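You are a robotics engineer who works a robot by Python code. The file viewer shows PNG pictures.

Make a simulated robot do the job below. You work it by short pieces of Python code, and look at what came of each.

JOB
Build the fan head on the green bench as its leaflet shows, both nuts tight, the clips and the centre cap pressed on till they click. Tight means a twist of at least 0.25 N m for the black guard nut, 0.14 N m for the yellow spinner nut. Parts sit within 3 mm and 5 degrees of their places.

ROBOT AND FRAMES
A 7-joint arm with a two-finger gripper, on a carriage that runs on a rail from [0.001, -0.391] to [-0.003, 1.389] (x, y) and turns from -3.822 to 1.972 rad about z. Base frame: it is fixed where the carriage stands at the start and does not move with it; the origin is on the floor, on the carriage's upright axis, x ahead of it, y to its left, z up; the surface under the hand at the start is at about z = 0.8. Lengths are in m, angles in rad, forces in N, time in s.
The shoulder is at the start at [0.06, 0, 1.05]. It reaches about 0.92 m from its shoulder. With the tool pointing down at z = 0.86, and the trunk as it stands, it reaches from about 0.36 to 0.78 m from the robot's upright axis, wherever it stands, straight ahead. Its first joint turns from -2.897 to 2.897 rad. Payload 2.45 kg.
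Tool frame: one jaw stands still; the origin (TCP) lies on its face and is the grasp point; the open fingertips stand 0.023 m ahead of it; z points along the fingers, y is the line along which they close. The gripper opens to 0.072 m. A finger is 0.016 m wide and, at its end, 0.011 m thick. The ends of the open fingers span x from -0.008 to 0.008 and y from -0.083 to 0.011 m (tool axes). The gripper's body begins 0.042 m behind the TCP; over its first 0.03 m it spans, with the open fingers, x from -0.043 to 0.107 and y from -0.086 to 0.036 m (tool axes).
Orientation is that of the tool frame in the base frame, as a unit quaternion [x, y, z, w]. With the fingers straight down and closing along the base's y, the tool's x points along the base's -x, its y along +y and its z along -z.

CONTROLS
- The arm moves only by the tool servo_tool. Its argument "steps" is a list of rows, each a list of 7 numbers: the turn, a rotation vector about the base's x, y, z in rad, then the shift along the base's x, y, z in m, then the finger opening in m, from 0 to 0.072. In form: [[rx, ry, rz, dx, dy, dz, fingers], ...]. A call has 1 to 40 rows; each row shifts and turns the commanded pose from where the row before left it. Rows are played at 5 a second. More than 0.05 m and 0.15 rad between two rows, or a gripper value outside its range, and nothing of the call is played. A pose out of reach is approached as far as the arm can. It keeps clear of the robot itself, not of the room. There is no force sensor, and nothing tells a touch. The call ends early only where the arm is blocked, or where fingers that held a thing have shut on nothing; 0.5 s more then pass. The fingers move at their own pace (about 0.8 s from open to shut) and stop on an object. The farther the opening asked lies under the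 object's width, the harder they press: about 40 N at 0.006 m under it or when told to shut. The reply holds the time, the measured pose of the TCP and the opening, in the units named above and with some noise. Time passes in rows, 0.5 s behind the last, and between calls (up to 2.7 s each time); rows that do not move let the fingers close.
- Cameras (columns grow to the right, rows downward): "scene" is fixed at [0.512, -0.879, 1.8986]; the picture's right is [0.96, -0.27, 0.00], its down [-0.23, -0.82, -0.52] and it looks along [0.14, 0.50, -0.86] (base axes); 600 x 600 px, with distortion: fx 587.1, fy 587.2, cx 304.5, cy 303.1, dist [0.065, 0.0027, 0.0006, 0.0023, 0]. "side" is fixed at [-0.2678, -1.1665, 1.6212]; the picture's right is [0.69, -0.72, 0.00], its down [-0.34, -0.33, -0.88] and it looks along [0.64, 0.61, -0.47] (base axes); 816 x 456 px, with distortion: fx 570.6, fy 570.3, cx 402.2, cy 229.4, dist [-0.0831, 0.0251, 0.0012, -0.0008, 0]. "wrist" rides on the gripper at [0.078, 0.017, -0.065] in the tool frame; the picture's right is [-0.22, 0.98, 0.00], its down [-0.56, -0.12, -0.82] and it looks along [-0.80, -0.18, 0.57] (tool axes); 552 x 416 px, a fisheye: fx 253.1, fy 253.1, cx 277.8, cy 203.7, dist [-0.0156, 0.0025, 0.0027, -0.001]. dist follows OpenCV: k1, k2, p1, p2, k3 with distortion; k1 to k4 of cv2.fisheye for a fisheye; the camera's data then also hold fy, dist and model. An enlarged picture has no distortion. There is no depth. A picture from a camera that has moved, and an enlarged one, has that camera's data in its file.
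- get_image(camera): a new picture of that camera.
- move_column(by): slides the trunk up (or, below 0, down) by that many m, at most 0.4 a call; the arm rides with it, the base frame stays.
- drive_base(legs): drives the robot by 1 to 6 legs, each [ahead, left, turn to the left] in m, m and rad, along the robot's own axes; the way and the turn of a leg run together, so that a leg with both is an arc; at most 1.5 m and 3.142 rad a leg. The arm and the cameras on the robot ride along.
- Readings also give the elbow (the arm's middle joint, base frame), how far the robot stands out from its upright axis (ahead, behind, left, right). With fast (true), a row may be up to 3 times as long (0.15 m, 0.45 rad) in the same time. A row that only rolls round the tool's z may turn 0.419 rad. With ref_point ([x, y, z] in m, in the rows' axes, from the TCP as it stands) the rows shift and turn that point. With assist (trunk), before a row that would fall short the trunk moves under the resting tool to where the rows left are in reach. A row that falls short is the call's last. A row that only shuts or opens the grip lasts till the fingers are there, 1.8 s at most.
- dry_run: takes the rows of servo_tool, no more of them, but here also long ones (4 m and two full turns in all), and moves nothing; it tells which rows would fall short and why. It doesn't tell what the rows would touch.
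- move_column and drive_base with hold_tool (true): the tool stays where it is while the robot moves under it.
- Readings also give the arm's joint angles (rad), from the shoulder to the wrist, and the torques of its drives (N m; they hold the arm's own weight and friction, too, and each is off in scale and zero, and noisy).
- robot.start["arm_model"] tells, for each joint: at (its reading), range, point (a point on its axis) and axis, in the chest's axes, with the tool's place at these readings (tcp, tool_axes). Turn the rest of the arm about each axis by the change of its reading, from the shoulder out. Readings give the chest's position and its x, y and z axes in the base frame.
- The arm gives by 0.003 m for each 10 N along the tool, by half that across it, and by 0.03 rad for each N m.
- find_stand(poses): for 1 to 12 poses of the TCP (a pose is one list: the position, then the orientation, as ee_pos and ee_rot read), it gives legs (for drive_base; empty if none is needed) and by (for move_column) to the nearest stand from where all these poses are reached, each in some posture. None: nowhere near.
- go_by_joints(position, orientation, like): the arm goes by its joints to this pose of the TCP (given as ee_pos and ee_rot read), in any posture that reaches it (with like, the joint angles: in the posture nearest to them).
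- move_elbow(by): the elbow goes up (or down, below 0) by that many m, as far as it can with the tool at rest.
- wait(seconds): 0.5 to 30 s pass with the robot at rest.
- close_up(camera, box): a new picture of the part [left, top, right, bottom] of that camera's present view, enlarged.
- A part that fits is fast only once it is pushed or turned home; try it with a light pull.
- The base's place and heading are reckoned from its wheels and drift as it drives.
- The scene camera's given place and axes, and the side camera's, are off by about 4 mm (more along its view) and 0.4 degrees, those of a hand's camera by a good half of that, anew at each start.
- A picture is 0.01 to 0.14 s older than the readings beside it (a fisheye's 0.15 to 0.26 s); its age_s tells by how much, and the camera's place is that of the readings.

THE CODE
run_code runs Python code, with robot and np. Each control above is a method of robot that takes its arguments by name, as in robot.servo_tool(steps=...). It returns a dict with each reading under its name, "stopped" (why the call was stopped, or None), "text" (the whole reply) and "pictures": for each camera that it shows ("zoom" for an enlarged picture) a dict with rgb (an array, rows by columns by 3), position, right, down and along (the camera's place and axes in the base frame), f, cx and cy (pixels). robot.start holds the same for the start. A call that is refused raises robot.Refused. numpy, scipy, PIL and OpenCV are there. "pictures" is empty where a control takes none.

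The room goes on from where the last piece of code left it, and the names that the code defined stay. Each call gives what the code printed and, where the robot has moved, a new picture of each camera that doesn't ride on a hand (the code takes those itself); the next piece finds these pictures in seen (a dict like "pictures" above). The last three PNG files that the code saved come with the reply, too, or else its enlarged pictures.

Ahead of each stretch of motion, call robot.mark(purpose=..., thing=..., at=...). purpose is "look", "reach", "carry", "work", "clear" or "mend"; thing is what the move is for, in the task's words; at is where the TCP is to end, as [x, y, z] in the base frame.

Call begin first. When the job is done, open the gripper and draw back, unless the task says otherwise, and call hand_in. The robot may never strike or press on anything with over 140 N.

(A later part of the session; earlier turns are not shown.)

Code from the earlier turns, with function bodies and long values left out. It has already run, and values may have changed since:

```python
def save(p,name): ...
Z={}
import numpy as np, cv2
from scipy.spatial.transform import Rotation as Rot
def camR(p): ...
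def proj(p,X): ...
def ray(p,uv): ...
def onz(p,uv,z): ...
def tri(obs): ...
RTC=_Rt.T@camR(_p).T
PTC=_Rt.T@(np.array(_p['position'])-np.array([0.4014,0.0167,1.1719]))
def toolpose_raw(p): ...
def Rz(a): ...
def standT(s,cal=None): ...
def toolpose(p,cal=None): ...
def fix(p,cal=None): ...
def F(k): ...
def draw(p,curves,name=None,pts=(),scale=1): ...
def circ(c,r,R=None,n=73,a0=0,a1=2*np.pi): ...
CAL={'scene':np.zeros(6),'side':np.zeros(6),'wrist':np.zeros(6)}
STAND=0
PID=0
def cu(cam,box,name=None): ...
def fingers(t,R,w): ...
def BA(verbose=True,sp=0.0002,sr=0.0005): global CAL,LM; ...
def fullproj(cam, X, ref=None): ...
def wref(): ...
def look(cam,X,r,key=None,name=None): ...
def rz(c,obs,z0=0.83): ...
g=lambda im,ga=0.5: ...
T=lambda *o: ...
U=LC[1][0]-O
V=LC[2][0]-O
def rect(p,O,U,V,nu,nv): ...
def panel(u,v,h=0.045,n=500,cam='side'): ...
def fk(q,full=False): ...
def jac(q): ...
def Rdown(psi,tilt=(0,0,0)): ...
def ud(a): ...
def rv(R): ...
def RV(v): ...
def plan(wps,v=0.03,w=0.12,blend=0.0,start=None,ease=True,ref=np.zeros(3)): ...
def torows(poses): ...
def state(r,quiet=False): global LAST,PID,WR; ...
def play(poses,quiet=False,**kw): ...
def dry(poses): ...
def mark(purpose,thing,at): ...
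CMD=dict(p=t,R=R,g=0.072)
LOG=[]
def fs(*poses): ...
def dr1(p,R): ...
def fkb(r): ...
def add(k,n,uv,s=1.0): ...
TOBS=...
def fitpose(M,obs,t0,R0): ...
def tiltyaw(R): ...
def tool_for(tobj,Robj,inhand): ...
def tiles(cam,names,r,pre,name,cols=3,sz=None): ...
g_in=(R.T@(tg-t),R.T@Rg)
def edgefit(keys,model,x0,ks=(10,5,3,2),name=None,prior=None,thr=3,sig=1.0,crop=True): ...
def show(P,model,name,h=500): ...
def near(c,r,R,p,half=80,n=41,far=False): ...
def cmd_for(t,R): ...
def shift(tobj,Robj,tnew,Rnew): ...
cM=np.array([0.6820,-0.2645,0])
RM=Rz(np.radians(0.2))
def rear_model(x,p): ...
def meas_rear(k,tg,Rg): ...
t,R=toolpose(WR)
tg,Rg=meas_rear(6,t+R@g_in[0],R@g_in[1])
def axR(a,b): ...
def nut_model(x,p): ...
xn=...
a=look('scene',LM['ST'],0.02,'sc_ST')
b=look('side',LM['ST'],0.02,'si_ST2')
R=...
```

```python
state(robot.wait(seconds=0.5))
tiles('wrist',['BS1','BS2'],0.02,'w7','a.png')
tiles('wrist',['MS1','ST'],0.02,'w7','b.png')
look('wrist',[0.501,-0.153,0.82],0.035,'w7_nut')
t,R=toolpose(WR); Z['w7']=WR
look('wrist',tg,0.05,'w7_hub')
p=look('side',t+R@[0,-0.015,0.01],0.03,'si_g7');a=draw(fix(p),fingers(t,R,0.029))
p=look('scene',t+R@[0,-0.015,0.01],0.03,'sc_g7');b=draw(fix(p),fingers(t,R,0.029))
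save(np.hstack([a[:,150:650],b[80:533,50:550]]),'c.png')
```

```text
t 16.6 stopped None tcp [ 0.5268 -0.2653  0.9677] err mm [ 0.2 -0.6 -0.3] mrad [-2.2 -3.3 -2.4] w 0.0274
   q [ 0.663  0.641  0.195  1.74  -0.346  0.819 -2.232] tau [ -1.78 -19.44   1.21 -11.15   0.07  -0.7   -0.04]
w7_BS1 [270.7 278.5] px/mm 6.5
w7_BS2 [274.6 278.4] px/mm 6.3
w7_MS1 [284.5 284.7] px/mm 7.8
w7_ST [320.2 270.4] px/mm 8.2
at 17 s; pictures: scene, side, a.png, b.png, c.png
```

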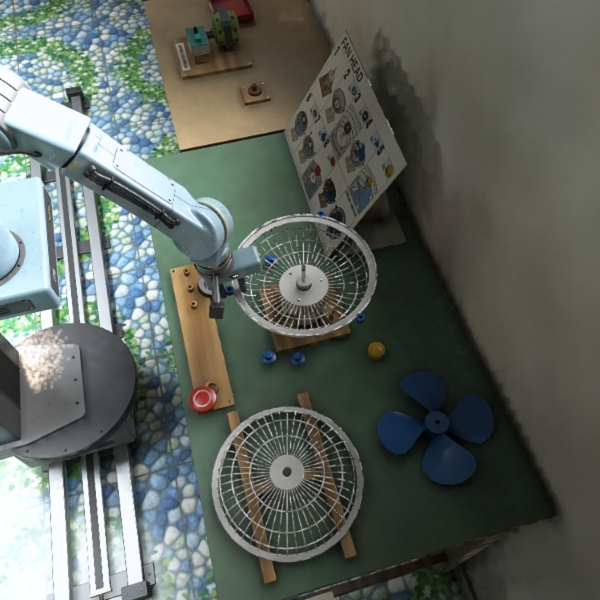

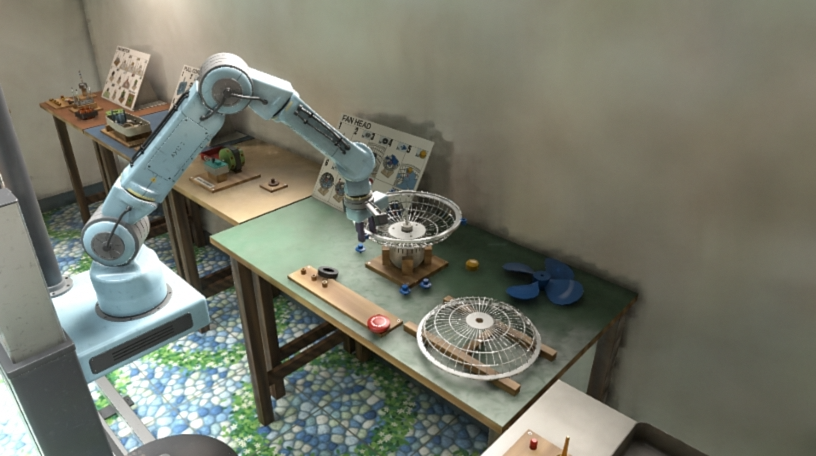

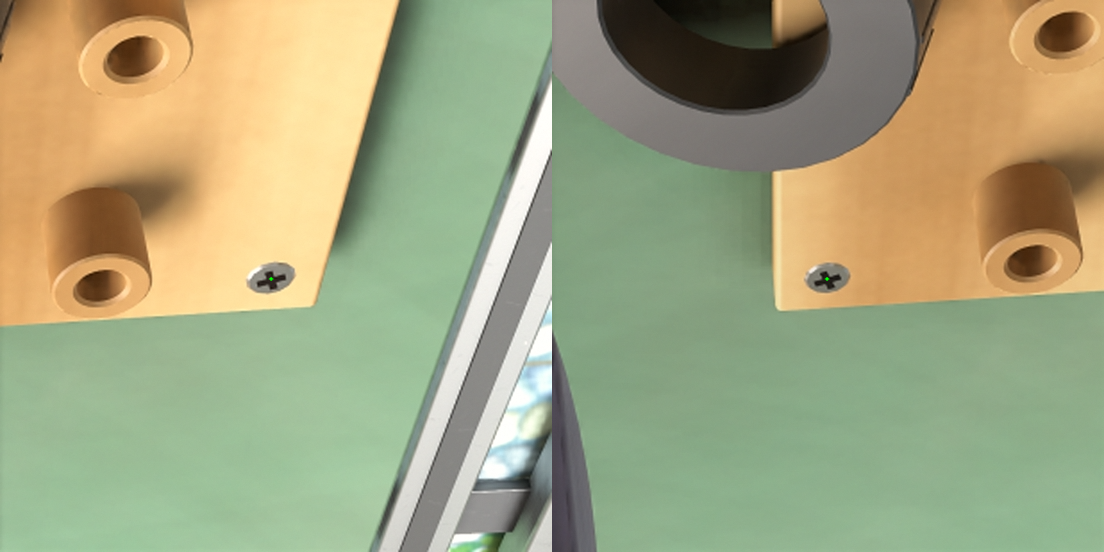

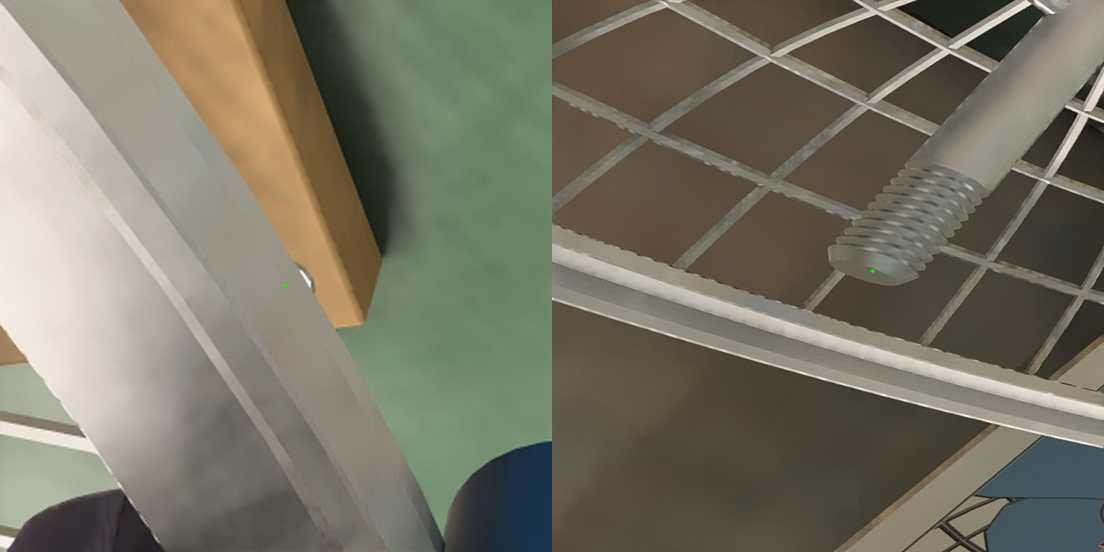

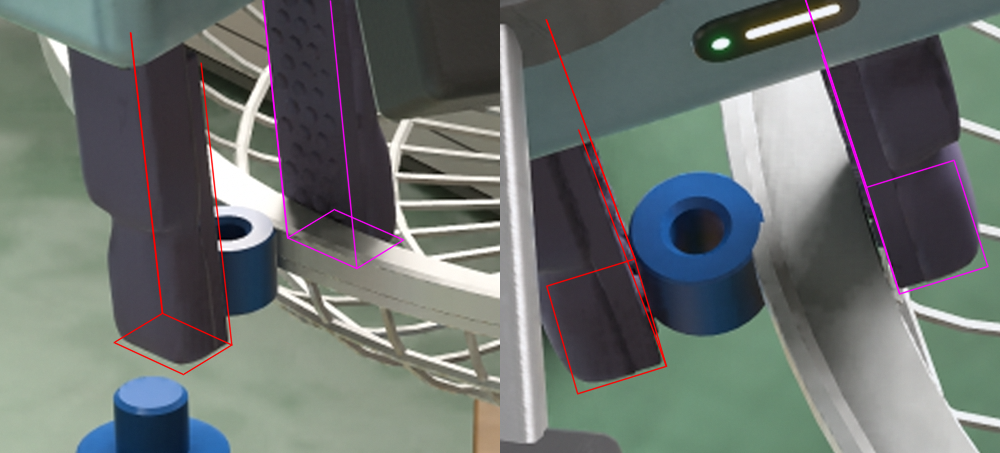

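```python
add('w7_BS1','BS1',(270.5,279.3),1.5);add('w7_BS2','BS2',(274.2,278.8),1.5);add('w7_ST','ST',(319,271.5),2)
TOBS+=[('sc_g7','w7',(0.008,0,0.023),(212,445),2),('si_g7','w7',(0.008,0,0.023),(378,344),2)]
BA(['P1','P2','P3','ST','MS1','BS1'],sp=0.0006,sr=0.001)
print((LM['P1']+LM['P2']+LM['P3'])/3)
def box(lo,hi):
    x0,y0,z0=lo;x1,y1,z1=hi
    P=np.array([[x0,y0,z0],[x1,y0,z0],[x1,y1,z0],[x0,y1,z0],[x0,y0,z0],[x0,y0,z1],[x1,y0,z1],[x1,y0,z0],[x1,y0,z1],[x1,y1,z1],[x1,y1,z0],[x1,y1,z1],[x0,y1,z1],[x0,y1,z0],[x0,y1,z1],[x0,y0,z1]],float)
    return np.vstack([np.linspace(P[i],P[i+1],10) for i in range(len(P)-1)])
HAND=[box((-0.021,-0.086,-0.077),(0.021,0.022,-0.042)),circ([0,0,-0.079],0.037),circ([0,0,-0.093],0.037),box((-0.044,-0.018,-0.088),(-0.02,0.018,-0.048)),box((0.072,0.0,-0.092),(0.108,0.037,-0.052)),circ([0,0,-0.112],0.036),circ([0,0,-0.14],0.04)]
t,R=toolpose(WR)
a=look('side',t+[0,0,0.09],0.15);b=look('scene',t+[0,0,0.09],0.15)
draw(fix(a),[t+c@R.T for c in HAND],'a.png');draw(fix(b),[t+c@R.T for c in HAND],'b.png')
t,R=toolpose(Z['w0_g'])
save(np.hstack([draw(F('si_g0'),[t+c@R.T for c in HAND])[:,130:650],draw(F('sc_g0'),[t+c@R.T for c in HAND])[:453]]),'c.png')
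```

```text
cost 15.5 n 89
scene [ 1.35  0.23 -0.86  0.36  0.14 -0.19] +- [1.84 1.5  2.01 1.26 1.53 1.35]
side [-1.44 -2.75  0.1  -3.58  3.3   1.93] +- [2.5  1.99 2.15 1.13 1.49 1.52]
wrist [-0.4   0.46 -1.29 -4.17 -4.84 -5.26] +- [0.46 0.55 0.54 1.29 1.24 1.58]
fing [-0.01  0.34  0.01 -0.08  0.    0.  ] +- [0.19 0.41 0.3  0.15 1.   1.  ]
BS1 [ 0.4298 -0.0878  0.8099] [0.53 0.59 0.7 ] 5
MS1 [ 0.6098 -0.1929  0.814 ] [0.57 0.56 0.77] 4
P1 [ 0.6633 -0.2326  0.916 ] [0.93 1.01 0.97] 3
P2 [ 0.6637 -0.2966  0.916 ] [0.94 1.   0.97] 3
P3 [ 0.7193 -0.2644  0.916 ] [0.99 1.04 0.97] 3
ST [ 0.682  -0.2642  0.9794] [0.93 0.77 0.79] 4
[ 0.6821 -0.2645  0.916 ]
at 17 s; pictures: a.png, b.png, c.png
```

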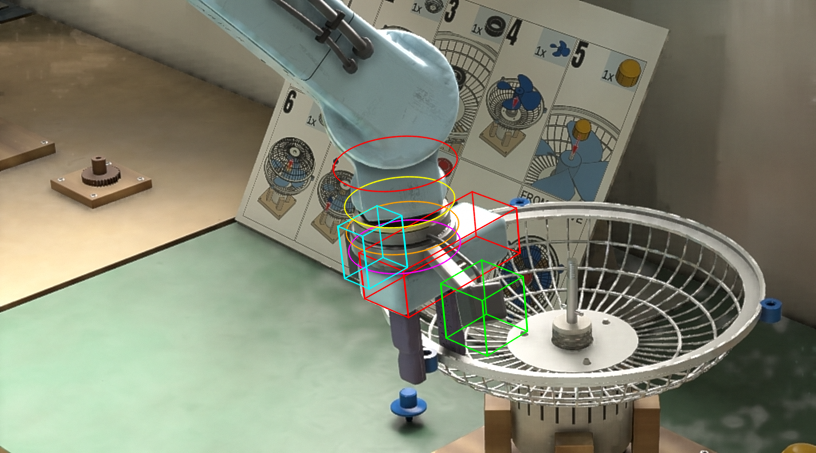

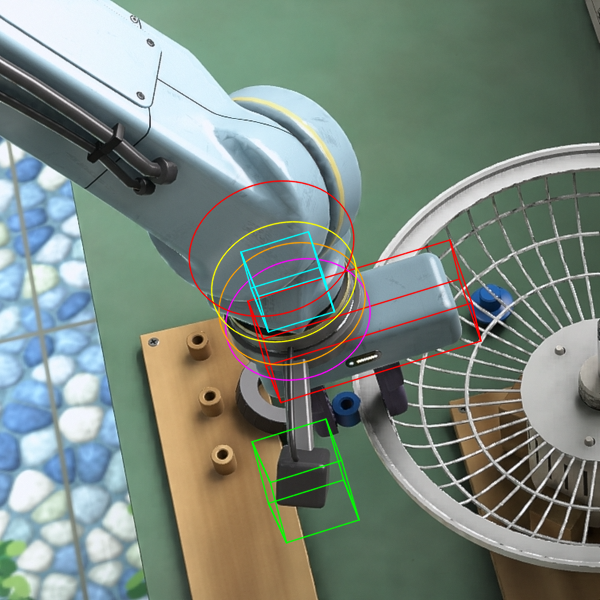

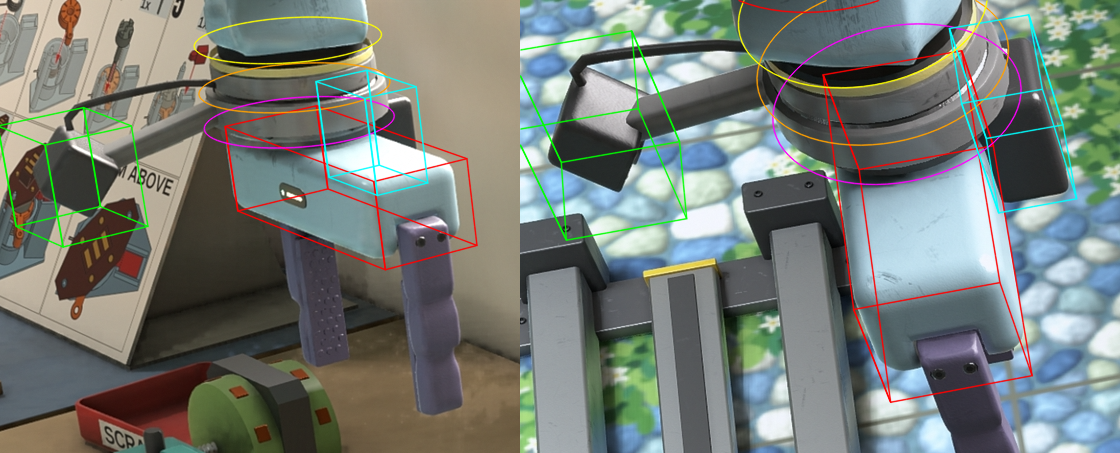

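```python
open('/workdir/lib6.py','w').write('''
def boxpts(lo,hi,s=0.004):
    ax=[np.linspace(a,b,max(2,int(abs(b-a)/s)+1)) for a,b in zip(lo,hi)]; G=np.stack(np.meshgrid(*ax,indexing='ij'),-1); m=np.ones(G.shape[:3],bool); m[1:-1,1:-1,1:-1]=False; return G[m]
def cylpts(r,z0,z1): return np.vstack([circ([0,0,z],r,n=37) for z in np.linspace(z0,z1,max(2,int(abs(z1-z0)/0.004)))])
_s=np.random.RandomState(0).randn(1500,3);_s/=np.linalg.norm(_s,axis=1)[:,None]
HP={'body':boxpts((-0.019,-0.086,-0.075),(0.019,0.021,-0.042)),'flange':cylpts(0.036,-0.074,-0.15),'box':boxpts((-0.044,-0.018,-0.088),(-0.02,0.018,-0.048)),'cam':np.vstack([boxpts((0.072,0.0,-0.092),(0.108,0.037,-0.052)),boxpts((0.03,0,-0.105),(0.09,0.025,-0.075))]),'wrist':_s*0.05+[0,0,-0.1816]}
def handpts(t,R,g):
    d=dict(HP); d['fix']=boxpts((-0.008,0,-0.042),(0.008,0.012,0.023),0.002); d['mov']=boxpts((-0.008,-g-0.013,-0.042),(0.008,-g,0.023),0.002)
    return {k:t+v@R.T for k,v in d.items()}
def sd_poly(P,V):
    V=np.array(V,float); d=np.full(len(P),1e9); ins=np.zeros(len(P),bool)
    for a,b in zip(V,np.roll(V,-1,0)):
        e=b-a; s=np.clip(((P-a)@e)/(e@e),0,1); d=np.minimum(d,np.linalg.norm(P-a-s[:,None]*e,axis=1))
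        if e[1]!=0: ins^=((a[1]>P[:,1])!=(b[1]>P[:,1]))&(P[:,0]<a[0]+(P[:,1]-a[1])*e[0]/e[1])
    return np.where(ins,-d,d)
def sd_rev(c,prof):
    V=[(-r,z) for r,z in prof[::-1]]+list(prof)
    return lambda X:sd_poly(np.stack([np.hypot(X[:,0]-c[0],X[:,1]-c[1]),X[:,2]],1),V)
def sd_box(lo,hi):
    c=(np.array(lo)+hi)/2;h=np.abs(np.array(hi)-lo)/2
    def f(X):
        q=np.abs(X-c)-h; return np.linalg.norm(np.maximum(q,0),axis=1)+np.minimum(q.max(1),0)
    return f
def clear(poses,skip=(),lim=0.03,extra=None,gmin=0):
    best={}
    for i,(t,R,g) in enumerate(poses):
        Rs,ts=standT(STAND); t=Rs@t+ts;R=Rs@R
        H=handpts(t,R,max(g,gmin))
        if extra is not None: H['held']=t+extra@R.T
        for o,f in ENV.items():
            if o in skip: continue
            for h,X in H.items():
                d=f(X).min()
                if d<lim and d<best.get((o,h),(9,))[0]: best[(o,h)]=(d,i)
    print('clear:',', '.join('%s/%s %.1f@%d'%(k[0],k[1],v[0]*1000,v[1]) for k,v in sorted(best.items(),key=lambda a:a[1][0])),'| rows',len(poses))
def hold(ps,n=2): return ps+[ps[-1]]*n
''')
exec(open('/workdir/lib6.py').read())
cM=np.array([0.6821,-0.2644,0])
ENV={'table':sd_box((0.396,-0.786,0.77),(0.997,0.26,0.8)),'rear':sd_rev(cM,[(0.05,0.91),(0.106,0.918),(0.124,0.934),(0.13,0.953),(0.14,0.953),(0.14,0.962),(0.125,0.958),(0.122,0.936),(0.105,0.921),(0.05,0.9135)]),
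'motor':sd_rev(cM,[(0.07,0.8),(0.07,0.87),(0.046,0.87),(0.046,0.913),(0.04,0.9165),(0.015,0.9165),(0.015,0.93),(0.011,0.941),(0.004,0.941),(0.004,0.9795)]),'base':sd_box((0.602,-0.345,0.8),(0.762,-0.184,0.814)),'board':sd_box((0.422,-0.432,0.8),(0.4945,-0.08,0.81))}
for a in (60,180,300): ENV['sock%d'%a]=sd_rev(cM+0.1466*ud(a+0.2),[(0.008,0.948),(0.008,0.962)])
for n in ('C1','C2','C3'): ENV[n]=sd_rev(LM[n],[(0.003,0.8),(0.0135,0.81),(0.0135,0.815),(0.0065,0.817),(0.0065,0.827)])
for i,uv in enumerate([(128,124),(148.5,220),(170,320.5)]):
    c=onz(F('sc_nut'),uv,0.822);print(c); ENV['post%d'%i]=sd_rev(c,[(0.0075,0.81),(0.0075,0.823)])
ENV['cap']=sd_rev(LM['RC'],[(0.025,0.81),(0.025,0.83)])
ENV['front']=sd_rev(LM['FC'],[(0.137,0.8),(0.137,0.825),(0.12,0.845),(0.097,0.86),(0.03,0.867)])
nl=np.cross(U,V);nl/=np.linalg.norm(nl); eu=U/np.linalg.norm(U);ev=np.cross(nl,eu); _b=sd_box((0,0,-0.003),(0.42,0.3,0.003)); ENV['leaflet']=lambda X,O=O,M=np.stack([eu,ev,nl],1),b=_b:b((X-O)@M)
ENV['wall']=lambda X:1.0-X[:,0]
xn=edgefit(['sc_nut','si_nut','w4_nut','w7_nut'],nut_model,xn,ks=(6,4,2)); print(xn)
Rn=axR(xn[3],xn[4]); an=Rn[:,2]
def nutgrasp(psi,depth=0.008,gap=0.0285):
    R=Rn@Rdown(psi); return xn[:3]+an*(0.023-depth)+R[:,1]*gap,R
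for psi in (90,105,120,135,150):
    p,R=nutgrasp(psi); print(psi,p); clear([(p+an*h,R,0.066) for h in (0.015,0.008,0)])
```

```text
[ 0.4583 -0.1027  0.822 ]
[ 0.4584 -0.1464  0.822 ]
[ 0.4585 -0.1905  0.822 ]
edge fit: [(145, 0.26), (139, 0.42), (147, 0.49), (145, 0.45)]
[ 0.503  -0.1526  0.8217 -0.0042  0.3306  0.0267  0.0158  0.0141]
90 [ 0.5079 -0.124   0.8358]
clear: board/fix 5.7@2, board/mov 6.0@2, table/fix 11.4@2, table/mov 11.7@2, rear/wrist 12.1@2, rear/flange 15.1@1, rear/body 23.6@0, post2/mov 26.9@2, post0/fix 28.3@2 | rows 3
105 [ 0.5009 -0.125   0.8382]
clear: board/fix 5.7@2, table/mov 7.6@2, board/mov 8.7@2, table/fix 13.9@2, rear/wrist 16.6@2, rear/flange 19.5@0, post0/fix 20.5@2, rear/body 21.0@0, post1/fix 26.2@2 | rows 3
120 [ 0.4944 -0.1278  0.8404]
clear: table/mov 3.9@2, board/fix 6.4@2, table/fix 16.4@2, board/mov 17.2@2, post0/fix 17.5@2, post1/fix 18.8@2, rear/wrist 19.8@2, rear/body 21.2@0, rear/flange 22.6@0 | rows 3
135 [ 0.4888 -0.1324  0.8424]
clear: table/mov 0.9@2, board/fix 8.8@2, post1/fix 11.0@2, post0/fix 18.0@2, table/fix 18.8@2, rear/wrist 21.6@2, rear/body 21.8@0, rear/flange 24.1@2, board/mov 25.7@2 | rows 3
150 [ 0.4846 -0.1383  0.8439]
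clear: table/mov -1.3@2, post1/fix 3.5@2, board/fix 10.8@2, post0/fix 18.6@2, rear/body 20.7@0, table/fix 20.8@2, rear/wrist 22.0@2, rear/flange 23.7@1 | rows 3
at 17 s; pictures: none, as the robot has not moved
```

```python
p0,R0=CMD['p'].copy(),CMD['R'].copy()
pn,Rg_n=nutgrasp(105,gap=0.031)
rel=[(p0,R0,0.034),(p0+0.001*R0[:,1],R0,0.038),(p0+0.002*R0[:,1]+[0,0,0.002],R0,0.04)]
up=p0+0.003*R0[:,1]+[0,0,0.05]
ps=plan([(up,R0,0.042),([0.465,-0.18,1.02],Rdown(150),0.06),([0.455,-0.115,0.93],Rdown(112,[0,0.12,0]),0.066),(pn+an*0.028+[-0.015,0,0],Rg_n,0.066),(pn+an*0.012,Rg_n,0.066)],v=0.025,blend=1.5,start=rel[-1])
ps2=plan([(pn,Rg_n,0.066)],v=0.005,start=ps[-1],ease=False)
clear(rel+ps[:5]);clear(ps[5:]+ps2);dry(rel+ps+ps2)
```

```text
clear: sock180/fix -0.5@0, rear/mov 3.0@0, rear/fix 14.3@0, sock180/mov 17.6@0 | rows 8
clear: board/fix 5.7@16, table/mov 7.8@16, board/mov 8.2@16, table/fix 14.1@16, rear/body 16.9@10, rear/wrist 18.3@16, post0/fix 18.9@16, rear/flange 21.7@13, post1/fix 27.2@16 | rows 17
every row is in reach
at 17 s; pictures: scene, side
```

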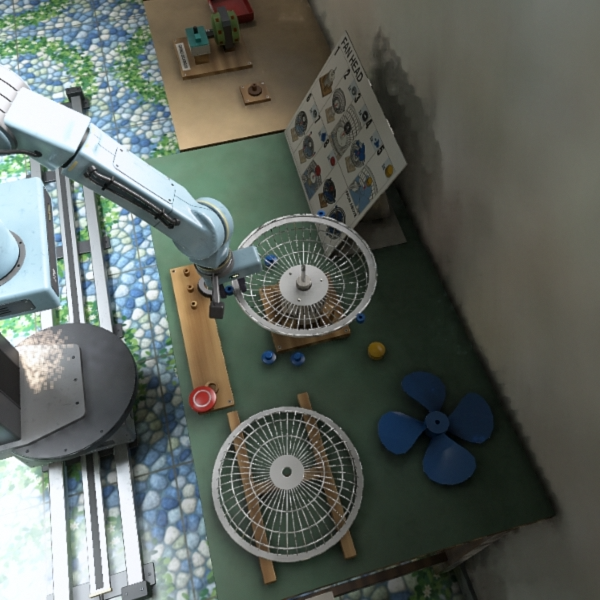

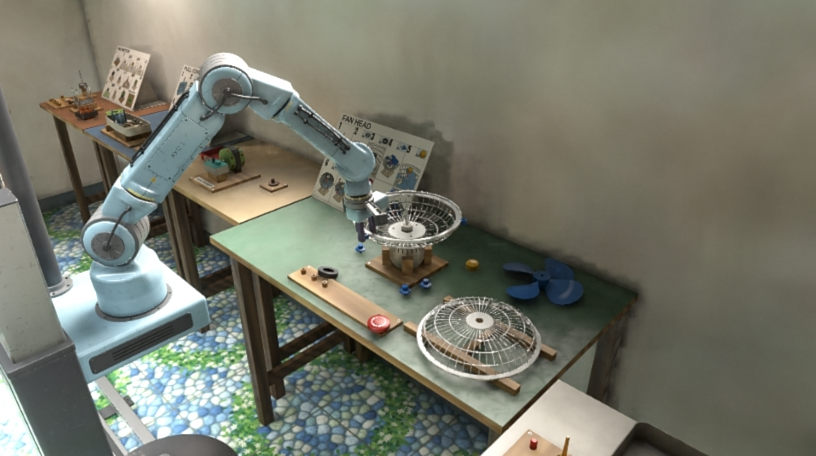

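```python
mark('clear','rear guard',up)
play([rel[0]]+rel+plan([(up-[0,0,0.015],R0,0.042)],v=0.015,start=rel[-1]),quiet=True)
mark('reach','black guard nut',pn)
ps=plan([(up+[-0.01,0,0],R0,0.044),([0.465,-0.18,1.02],Rdown(150),0.06),([0.452,-0.115,0.93],Rdown(112,[0,0.12,0]),0.066),(pn+an*0.028+[-0.018,0,0],Rg_n,0.066),(pn+an*0.012,Rg_n,0.066)],v=0.022,blend=1.5)
ps+=plan([(pn,Rg_n,0.066)],v=0.004,start=ps[-1],ease=False)
clear(ps)
play(hold(ps,1))
t,R=toolpose(WR); print(R.T@(xn[:3]-t),R.T@an)
look('wrist',xn[:3],0.045,'w9_nut','a.png');look('side',xn[:3]+[0,0,0.07],0.12,None,'b.png');
```

```text
clear: board/fix 5.7@20, table/mov 7.8@20, board/mov 8.2@20, table/fix 14.1@20, rear/body 17.8@14, rear/wrist 18.3@20, post0/fix 18.9@20, rear/flange 21.7@17, sock180/fix 23.6@0, post1/fix 27.2@20 | rows 21
t 23.7 stopped None tcp [ 0.5007 -0.1229  0.837 ] err mm [ 0.4 -0.3 -1.4] mrad [-1.8 -2.9  1.3] w 0.0658
   q [ 0.133  0.876 -0.148  1.812 -0.197  0.906 -0.784] tau [ -0.44 -21.99  -1.69  -6.24  -0.18   0.19   0.07]
[ 0.0008 -0.0305  0.0139] [-0.0022 -0.0028 -1.    ]
at 24 s; pictures: scene, side, a.png, b.png
```

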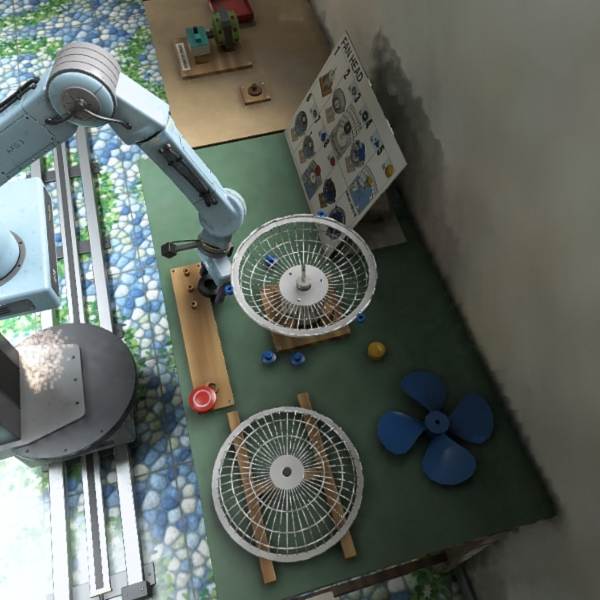

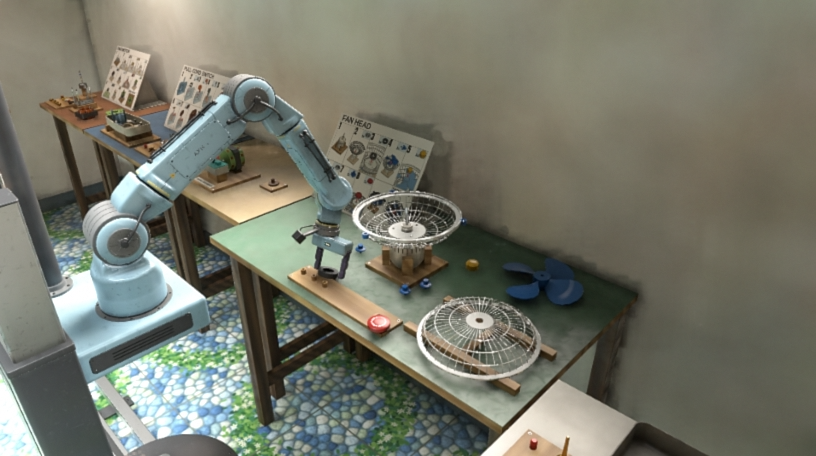

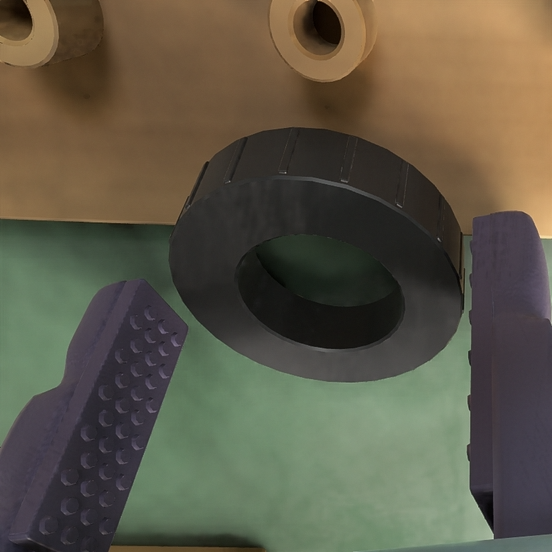

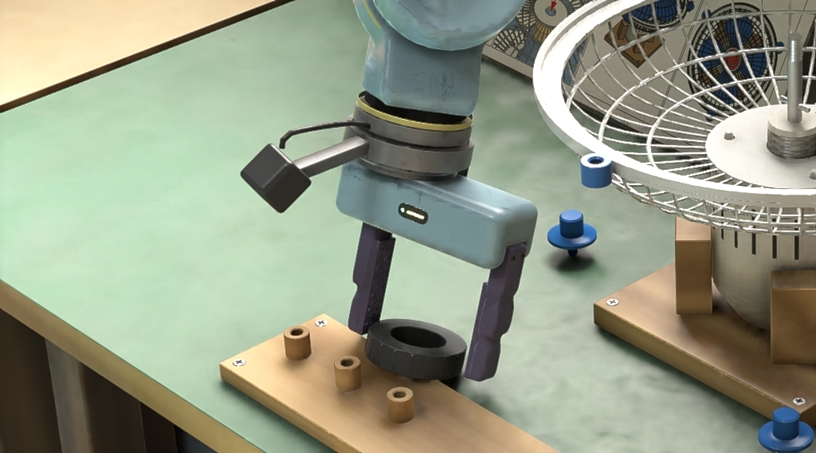

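```python
x=edgefit(['w9_nut'],nut_model,xn,ks=(6,4,2),prior=[.003]*3+[.003,.003,1e-5,1e-5,1e-5]); t,R=toolpose(WR); e=R.T@(x[:3]-t); print(e)
d=R@(e-[0,-0.0282,0.015]); print(d)
assert np.linalg.norm(d)<0.005
p1=CMD['p']+d
play(hold([(CMD['p']+d*0.6,CMD['R'],0.066),(p1,CMD['R'],0.062),(p1,CMD['R'],0.056),(p1,CMD['R'],0.045)],1))
def meas_nut(k,t0,R0,cams=('wrist','side','scene'),ks=(8,5,3,2)):
    keys=[]
    for c in cams: look(c,t0,0.042,'%s%d_nut'%(c,k)); keys.append('%s%d_nut'%(c,k))
    a=R0[:,2]*np.sign(R0[2,2]); v=np.cross([0,0,1],a); v*=np.arcsin(np.linalg.norm(v))/max(1e-9,np.linalg.norm(v))
    x=edgefit(keys,nut_model,np.r_[t0,v[:2],xn[5:]],ks=ks,prior=[.03]*3+[.3,.3,1e-5,1e-5,1e-5],name='a.png')
    t,R=toolpose(WR); Rn_=axR(x[3],x[4]); print('nut top',x[:3],'tilt',np.degrees(Rn_[:2,2]),'in tool',R.T@(x[:3]-t),np.degrees(R.T@Rn_[:,2])[:2]); return x[:3],Rn_
tn,Rn2=meas_nut(10,xn[:3],Rn,('wrist','side'))
```

```text
edge fit: [(123, 0.28)]
[ 0.0016 -0.0306  0.0151]
[-0.0009 -0.0027  0.0002]
t 25.1 stopped None tcp [ 0.4988 -0.1234  0.8377] err mm [-0.7  1.8 -0.8] mrad [-2.3 -1.5  2.9] w 0.0518
   q [ 0.138  0.876 -0.15   1.813 -0.199  0.906 -0.789] tau [ -0.37 -21.94  -1.81  -6.36  -0.24   0.27   0.03]
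edge fit: [(29, 0.68), (121, 0.37)]
nut top [ 0.5021 -0.1514  0.8224] tilt [18.7087  0.283 ] in tool [-0.0005 -0.029   0.0136] [-0.1618 -0.1798]
at 25 s; pictures: scene, side, a.png
```

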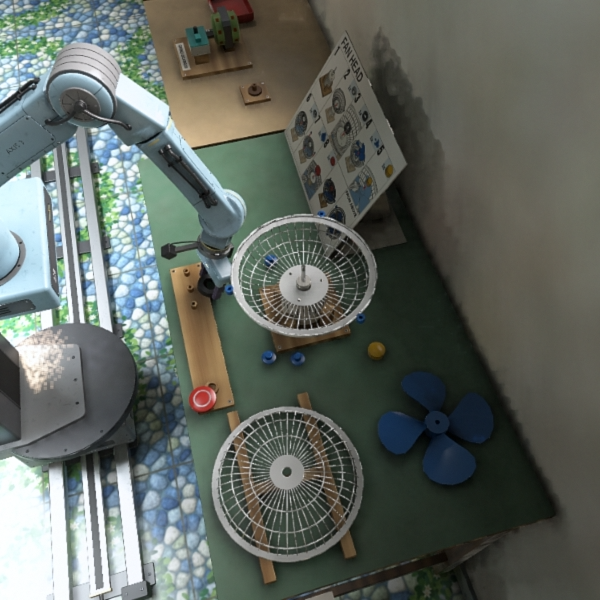

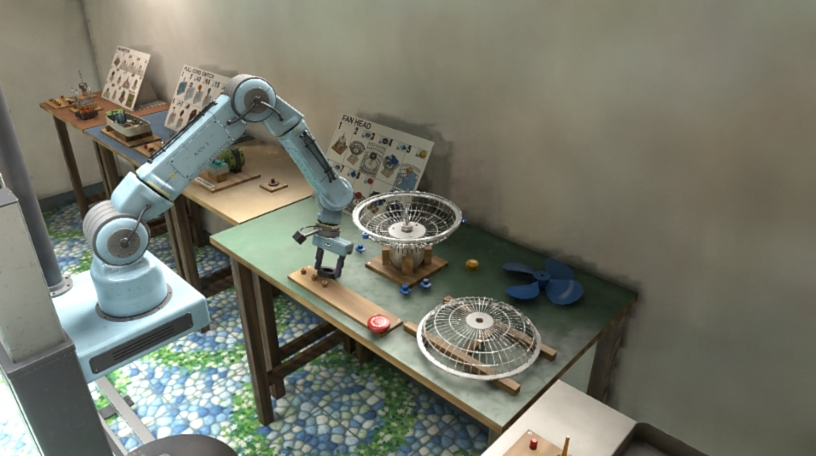

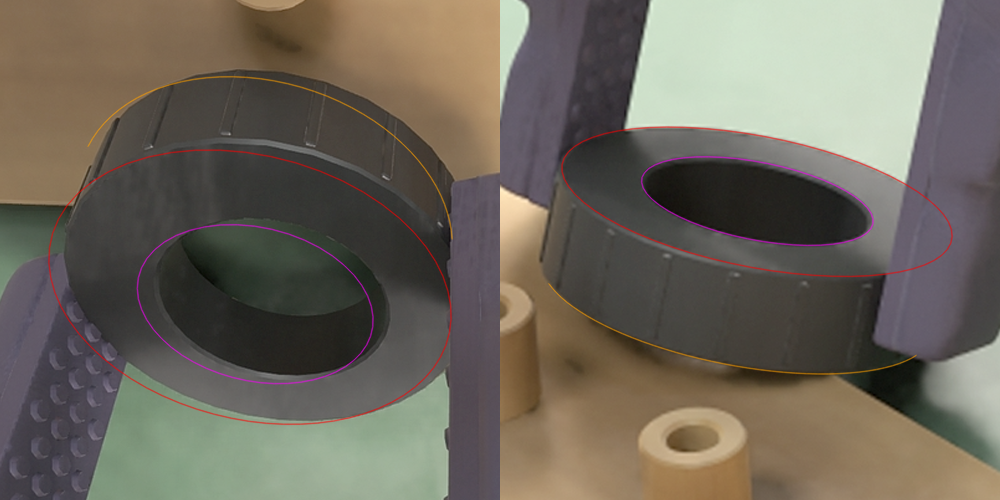

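```python
t,R=toolpose(WR)
tn,Rn2=meas_nut(10,t+R@[0,-0.0265,0.0145],Rn,('wrist','side'),ks=(10,8,5,3,2))
n_in=R.T@(tn-t); print(n_in)
def about(c,psi,ref,Rin=np.eye(3)):
    R=Rdown(psi)@Rin; return cmd_for(np.array(c)-R@ref,R)
p0,R0=CMD['p'].copy(),CMD['R'].copy()
wp=[(p0+[-0.006,0.002,0.025],R0,None),([0.46,-0.11,0.93],Rdown(112,[0,0.12,0]),None),([0.48,-0.13,1.03],Rdown(135),None),(*about(cM+[-0.06,0.035,1.025],185,n_in),None),(*about(cM+[0,0,1.02],205,n_in),None),(*about(cM+[0,0,0.985],205,n_in),None),(*about(cM+[0,0,0.962],205,n_in),None)]
ps=plan(wp,v=0.025,blend=1.5,ref=n_in)
NUTP=np.vstack([cylpts(0.0275,0,0.014),cylpts(0.0155,0,0.014)])+n_in
clear(ps,extra=NUTP,gmin=0.053);dry(ps)
dry(ps[::4]+[(*about(cM+[0,0,0.93],a,n_in),0.045) for a in np.arange(205,-125,-12)]);
```

```text
edge fit: [(116, 0.43), (51, 0.43)]
nut top [ 0.5013 -0.1491  0.8223] tilt [18.5339  0.1186] in tool [-0.0005 -0.0266  0.014 ] [ 0.0596 -0.2904]
[-0.0005 -0.0266  0.014 ]
clear: post1/held 4.9@0, board/held 7.2@0, motor/held 8.3@23, table/held 8.5@0, board/fix 12.2@0, board/mov 12.4@0, rear/body 15.7@2, table/mov 16.6@0, post0/fix 18.0@0, motor/mov 19.5@23, motor/fix 19.7@23, post2/held 20.3@0, table/fix 21.9@0, post1/fix 24.0@0, rear/flange 24.1@0, rear/wrist 24.2@0, post0/held 26.0@0 | rows 24
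every row is in reach
every row is in reach
at 25 s; pictures: scene, side, a.png
```

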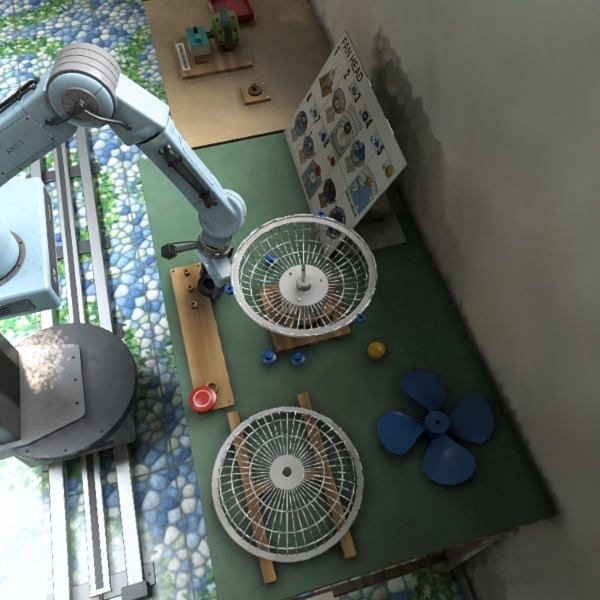

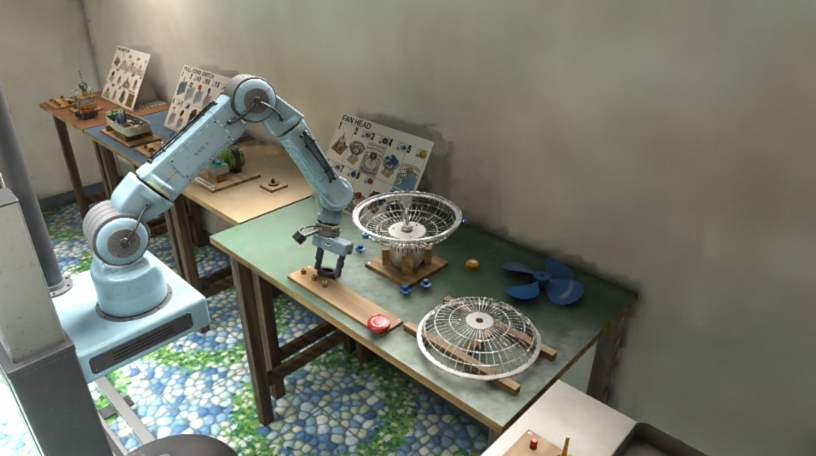

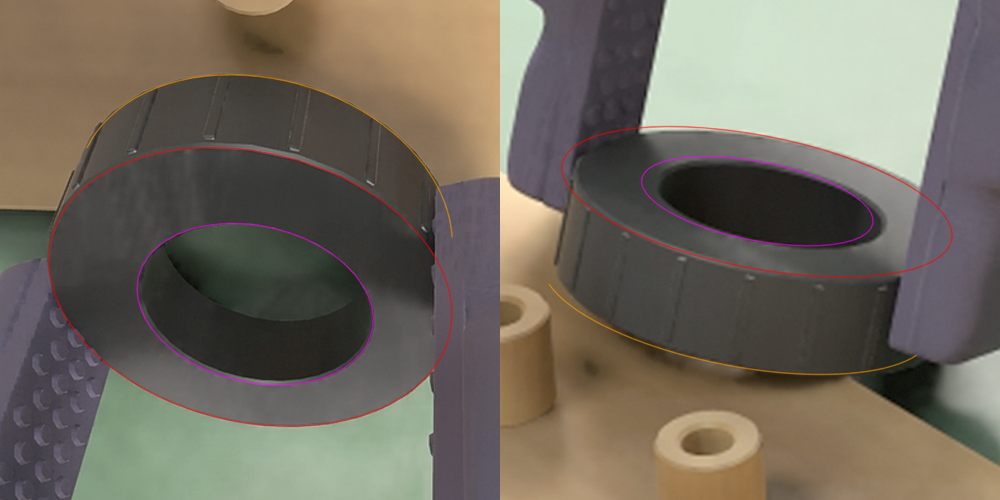

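```python
def plog(n=6):
  for l in LOG[-n:]:
    p,R=fk(l['q']); p=p+CH; print(l['pid'],l['time'],'cam-cmd',((l['t']-l['cp'])*1000).round(1),'ee-cmd',((l['ee']-l['cp'])*1000).round(1),'fk-cmd',((p-l['cp'])*1000).round(1),(rv(R@l['R'].T)*1000).round(1))
CH=np.array([0,0,1.05])
plog(); print(LAST['text'])
print(toolpose_raw(WR)[0],toolpose_raw(wref())[0],toolpose_raw(Z['wrist10_nut'])[0])
t,R=toolpose(WR)
p=look('side',t+R@[0,-0.025,0.0],0.04);draw(fix(p),fingers(t,R,0.0535),'a.png');
```

```text
5 14.1 cam-cmd [ 0.2  0.6 -0.9] ee-cmd [ 0.2 -0.2 -0.6] fk-cmd [-0.9 -0.4 -0.1] [-1.1 -0.2 -0.6]
6 16.1 cam-cmd [ 0.3 -0.5 -0.2] ee-cmd [ 0.2  0.1 -0.4] fk-cmd [ 0.5 -0.3 -0.4] [-0.  -0.1 -1.3]
7 16.6 cam-cmd [ 0.2 -0.6 -0.3] ee-cmd [ 0.1  0.1 -0.5] fk-cmd [-0.3 -0.5 -0.9] [-0.1  1.7 -1. ]
8 19.1 cam-cmd [ 0.5  0.2 -0.4] ee-cmd [ 0.7 -0.6 -0.6] fk-cmd [ 0.4  0.1 -0.7] [ 1.3 -0.   2.3]
9 23.7 cam-cmd [ 0.4 -0.3 -1.4] ee-cmd [-0.1  0.9 -1. ] fk-cmd [-0.1  0.9 -1.4] [1.  0.2 1.4]
10 25.1 cam-cmd [-0.7  1.8 -0.8] ee-cmd [-0.3  0.9 -1.7] fk-cmd [-0.6  0.4 -1.6] [ 1.   0.4 -0. ]
time: 25.1
ee_pos: [0.4991, -0.1244, 0.8369]
ee_rot: [-0.13, 0.978, 0.018, -0.162]
grip_width: 0.0518
joint angles: [0.138, 0.876, -0.15, 1.813, -0.199, 0.906, -0.789]
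joint torques: [-0.37, -21.94, -1.81, -6.36, -0.24, 0.27, 0.03]
elbow: [0.3915, -0.0494, 1.2799]
joints allow a turn about the tool's z of: [5.76, -2.793]
trunk travel left (down, up): [-0.533, 0.057]
robot x, y, heading: [0.0008, -0.0031, -0.006]
stands out: [0.622, 0.228, 1.599, 0.601]
chest position: [-0.0014, 0.0005, 1.0495]
chest axes: [[1.0, 0.0, 0.0], [0.0, 1.0, 0.0], [0.0, 0.0, 1.0]]
[ 0.4988 -0.1234  0.8377] [ 0.4988 -0.1234  0.8377] [ 0.4988 -0.1234  0.8377]
at 25 s; pictures: a.png
```

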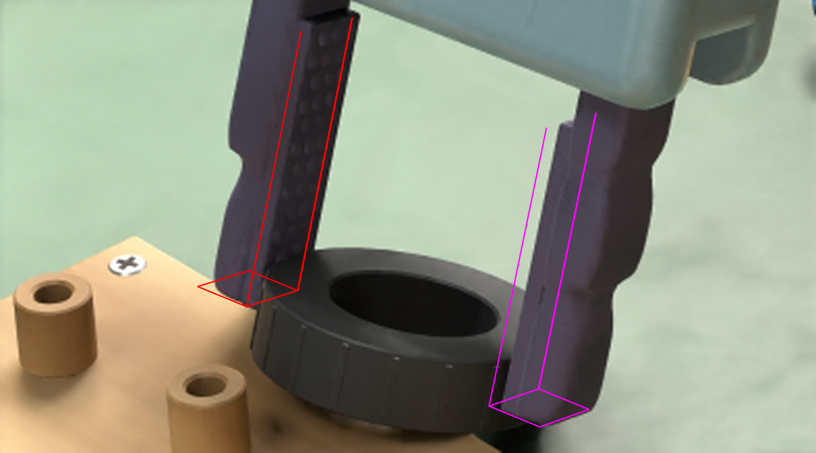

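```python
_state=state
def state(r,quiet=False):
    _state(r,True); l=LOG[-1]; p,Rf=fk(l['q']); p=CHR@p+CH; Rf=CHR@Rf
    m=(l['t']+l['ee']+p)/3; CAL['pose%d'%PID]=np.r_[m-l['t'],(rv(Rf@l['R'].T)+rv(Rot.from_quat(r['ee_rot']).as_matrix()@l['R'].T))/3]
    if not quiet:
        print('t',r['time'],'pid',PID,'stopped',r['stopped'],'tcp',m,'err mm',((m-CMD['p'])*1000).round(1),'mrad',(rv(l['R']@CMD['R'].T)*1000).round(1),'w',r['grip_width'])
        print('   q',l['q'],'tau',l['tau'])
CHR=np.eye(3)
wp[-1]=(*about(cM+[0,0,0.949],205,n_in),None)
ps=plan(wp[:-1],v=0.025,blend=1.5,ref=n_in); ps+=plan(wp[-1:],v=0.008,start=ps[-1],ease=False)
mark('carry','black guard nut',wp[-1][0])
play(hold(ps,2))
def tool_fit(model,key,x0,prior,ks=(8,5,3,2),name=None):
    # fit in the tool frame from a wrist picture alone
    p=dict(Z[key]); v=CAL['wrist']; p['position']=PTC+v[:3]; p['right'],p['down'],p['along']=(RV(v[3:])@RTC).T
    return edgefit([p],model,x0,ks=ks,prior=prior,name=name)
t,R=toolpose(WR)
tn,Rn2=meas_nut(PID,t+R@n_in,R,('side','scene'))
look('wrist',t+R@n_in+[0,0,-0.005],0.05,'w11_nut')
draw(F('w11_nut'),[circ(tn,0.0158,Rn2),circ(cM+[0,0,0.930],0.0135),circ(LM['ST'],0.003)]+[circ(LM[p],0.0017) for p in('P1','P2','P3')],'b.png',scale=1.5);
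```

```text
t 31.2 pid 11 stopped None tcp [ 0.6591 -0.2757  0.9619] err mm [ 1.   0.4 -1.1] mrad [ 0.2  0.1 -1.1] w 0.0518
   q [ 0.555  0.965  0.269  1.084 -0.614  1.323 -2.67 ] tau [ -0.32 -27.05   0.95 -10.89  -0.05  -0.02   0.01]
edge fit: [(89, 0.36), (44, 0.58)]
nut top [ 0.6842 -0.2637  0.948 ] tilt [0.4968 0.0653] in tool [-0.0002 -0.0277  0.0139] [ 0.0674 -0.5152]
at 31 s; pictures: scene, side, a.png, b.png
```

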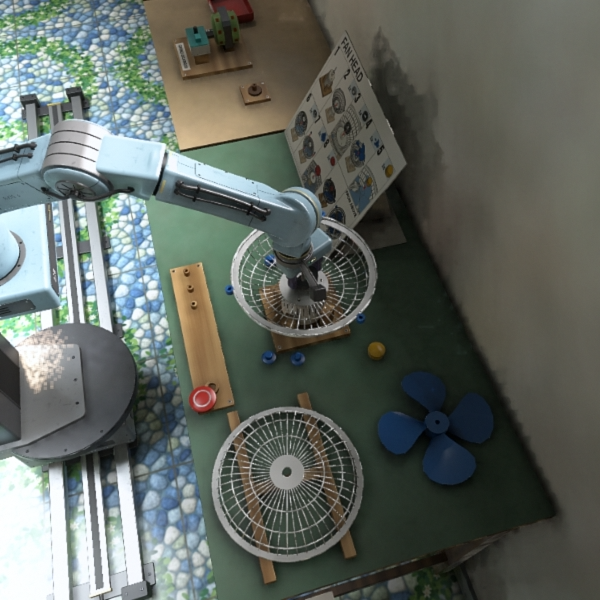

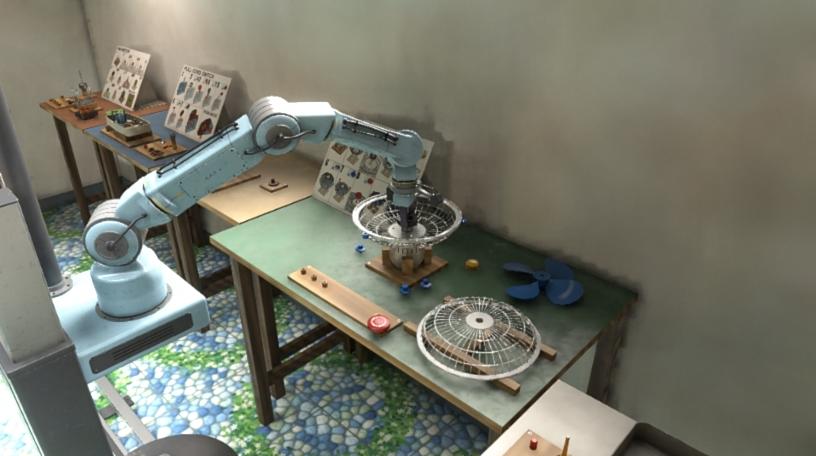

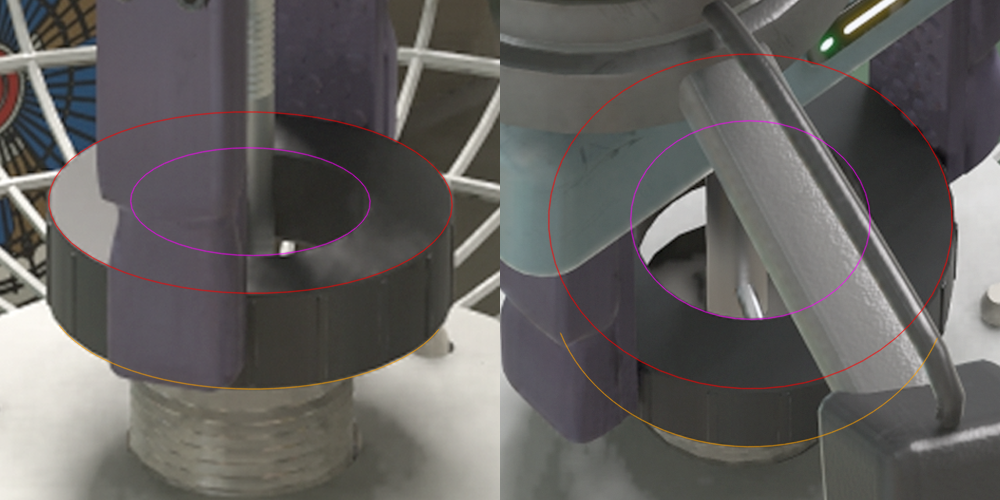

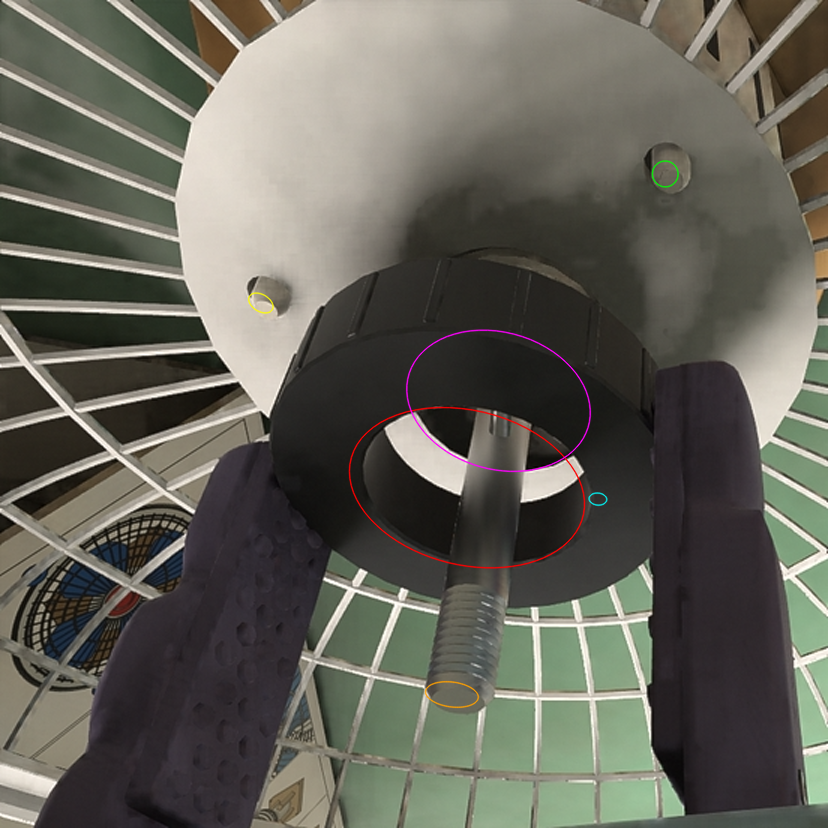

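```python
n_in=np.array([-0.0004,-0.0268,0.014])
def wrench(l,l0):
    J=jac(l['q']); return np.linalg.lstsq(J.T/np.array([.5,.5,.4,.4,.1,.1,.05])[:,None],(l['tau']-l0['tau'])/np.array([.5,.5,.4,.4,.1,.1,.05]),rcond=None)[0]
L0_=LOG[-1]
off=np.array([-0.0012,-0.0005,0])
ps=plan([(*about(cM+off+[0,0,0.947],205,n_in),None),(*about(cM+off+[0,0,0.939],205,n_in),None)],v=0.003,ease=False)
play(hold(ps,1)); print('push',wrench(LOG[-1],L0_))
t,R=toolpose(WR)
tn,Rn2=meas_nut(PID,t+R@n_in,R,('side','scene'))
```

```text
t 32.3 pid 12 stopped None tcp [ 0.6572 -0.277   0.9517] err mm [ 0.4 -0.5 -1.3] mrad [ 2.  -0.   0.2] w 0.0518
   q [ 0.56   0.972  0.269  1.103 -0.609  1.292 -2.66 ] tau [  0.37 -26.68   1.01 -10.99  -0.09  -0.02  -0.02]
push [ 0.8956 -1.2514 -0.2818  0.2261  0.1829  0.0325]
edge fit: [(81, 0.45), (59, 0.55)]
nut top [ 0.682  -0.265   0.9379] tilt [0.4776 0.1957] in tool [-0.0004 -0.0275  0.0137] [-0.04   -0.5726]
at 32 s; pictures: scene, side, a.png
```

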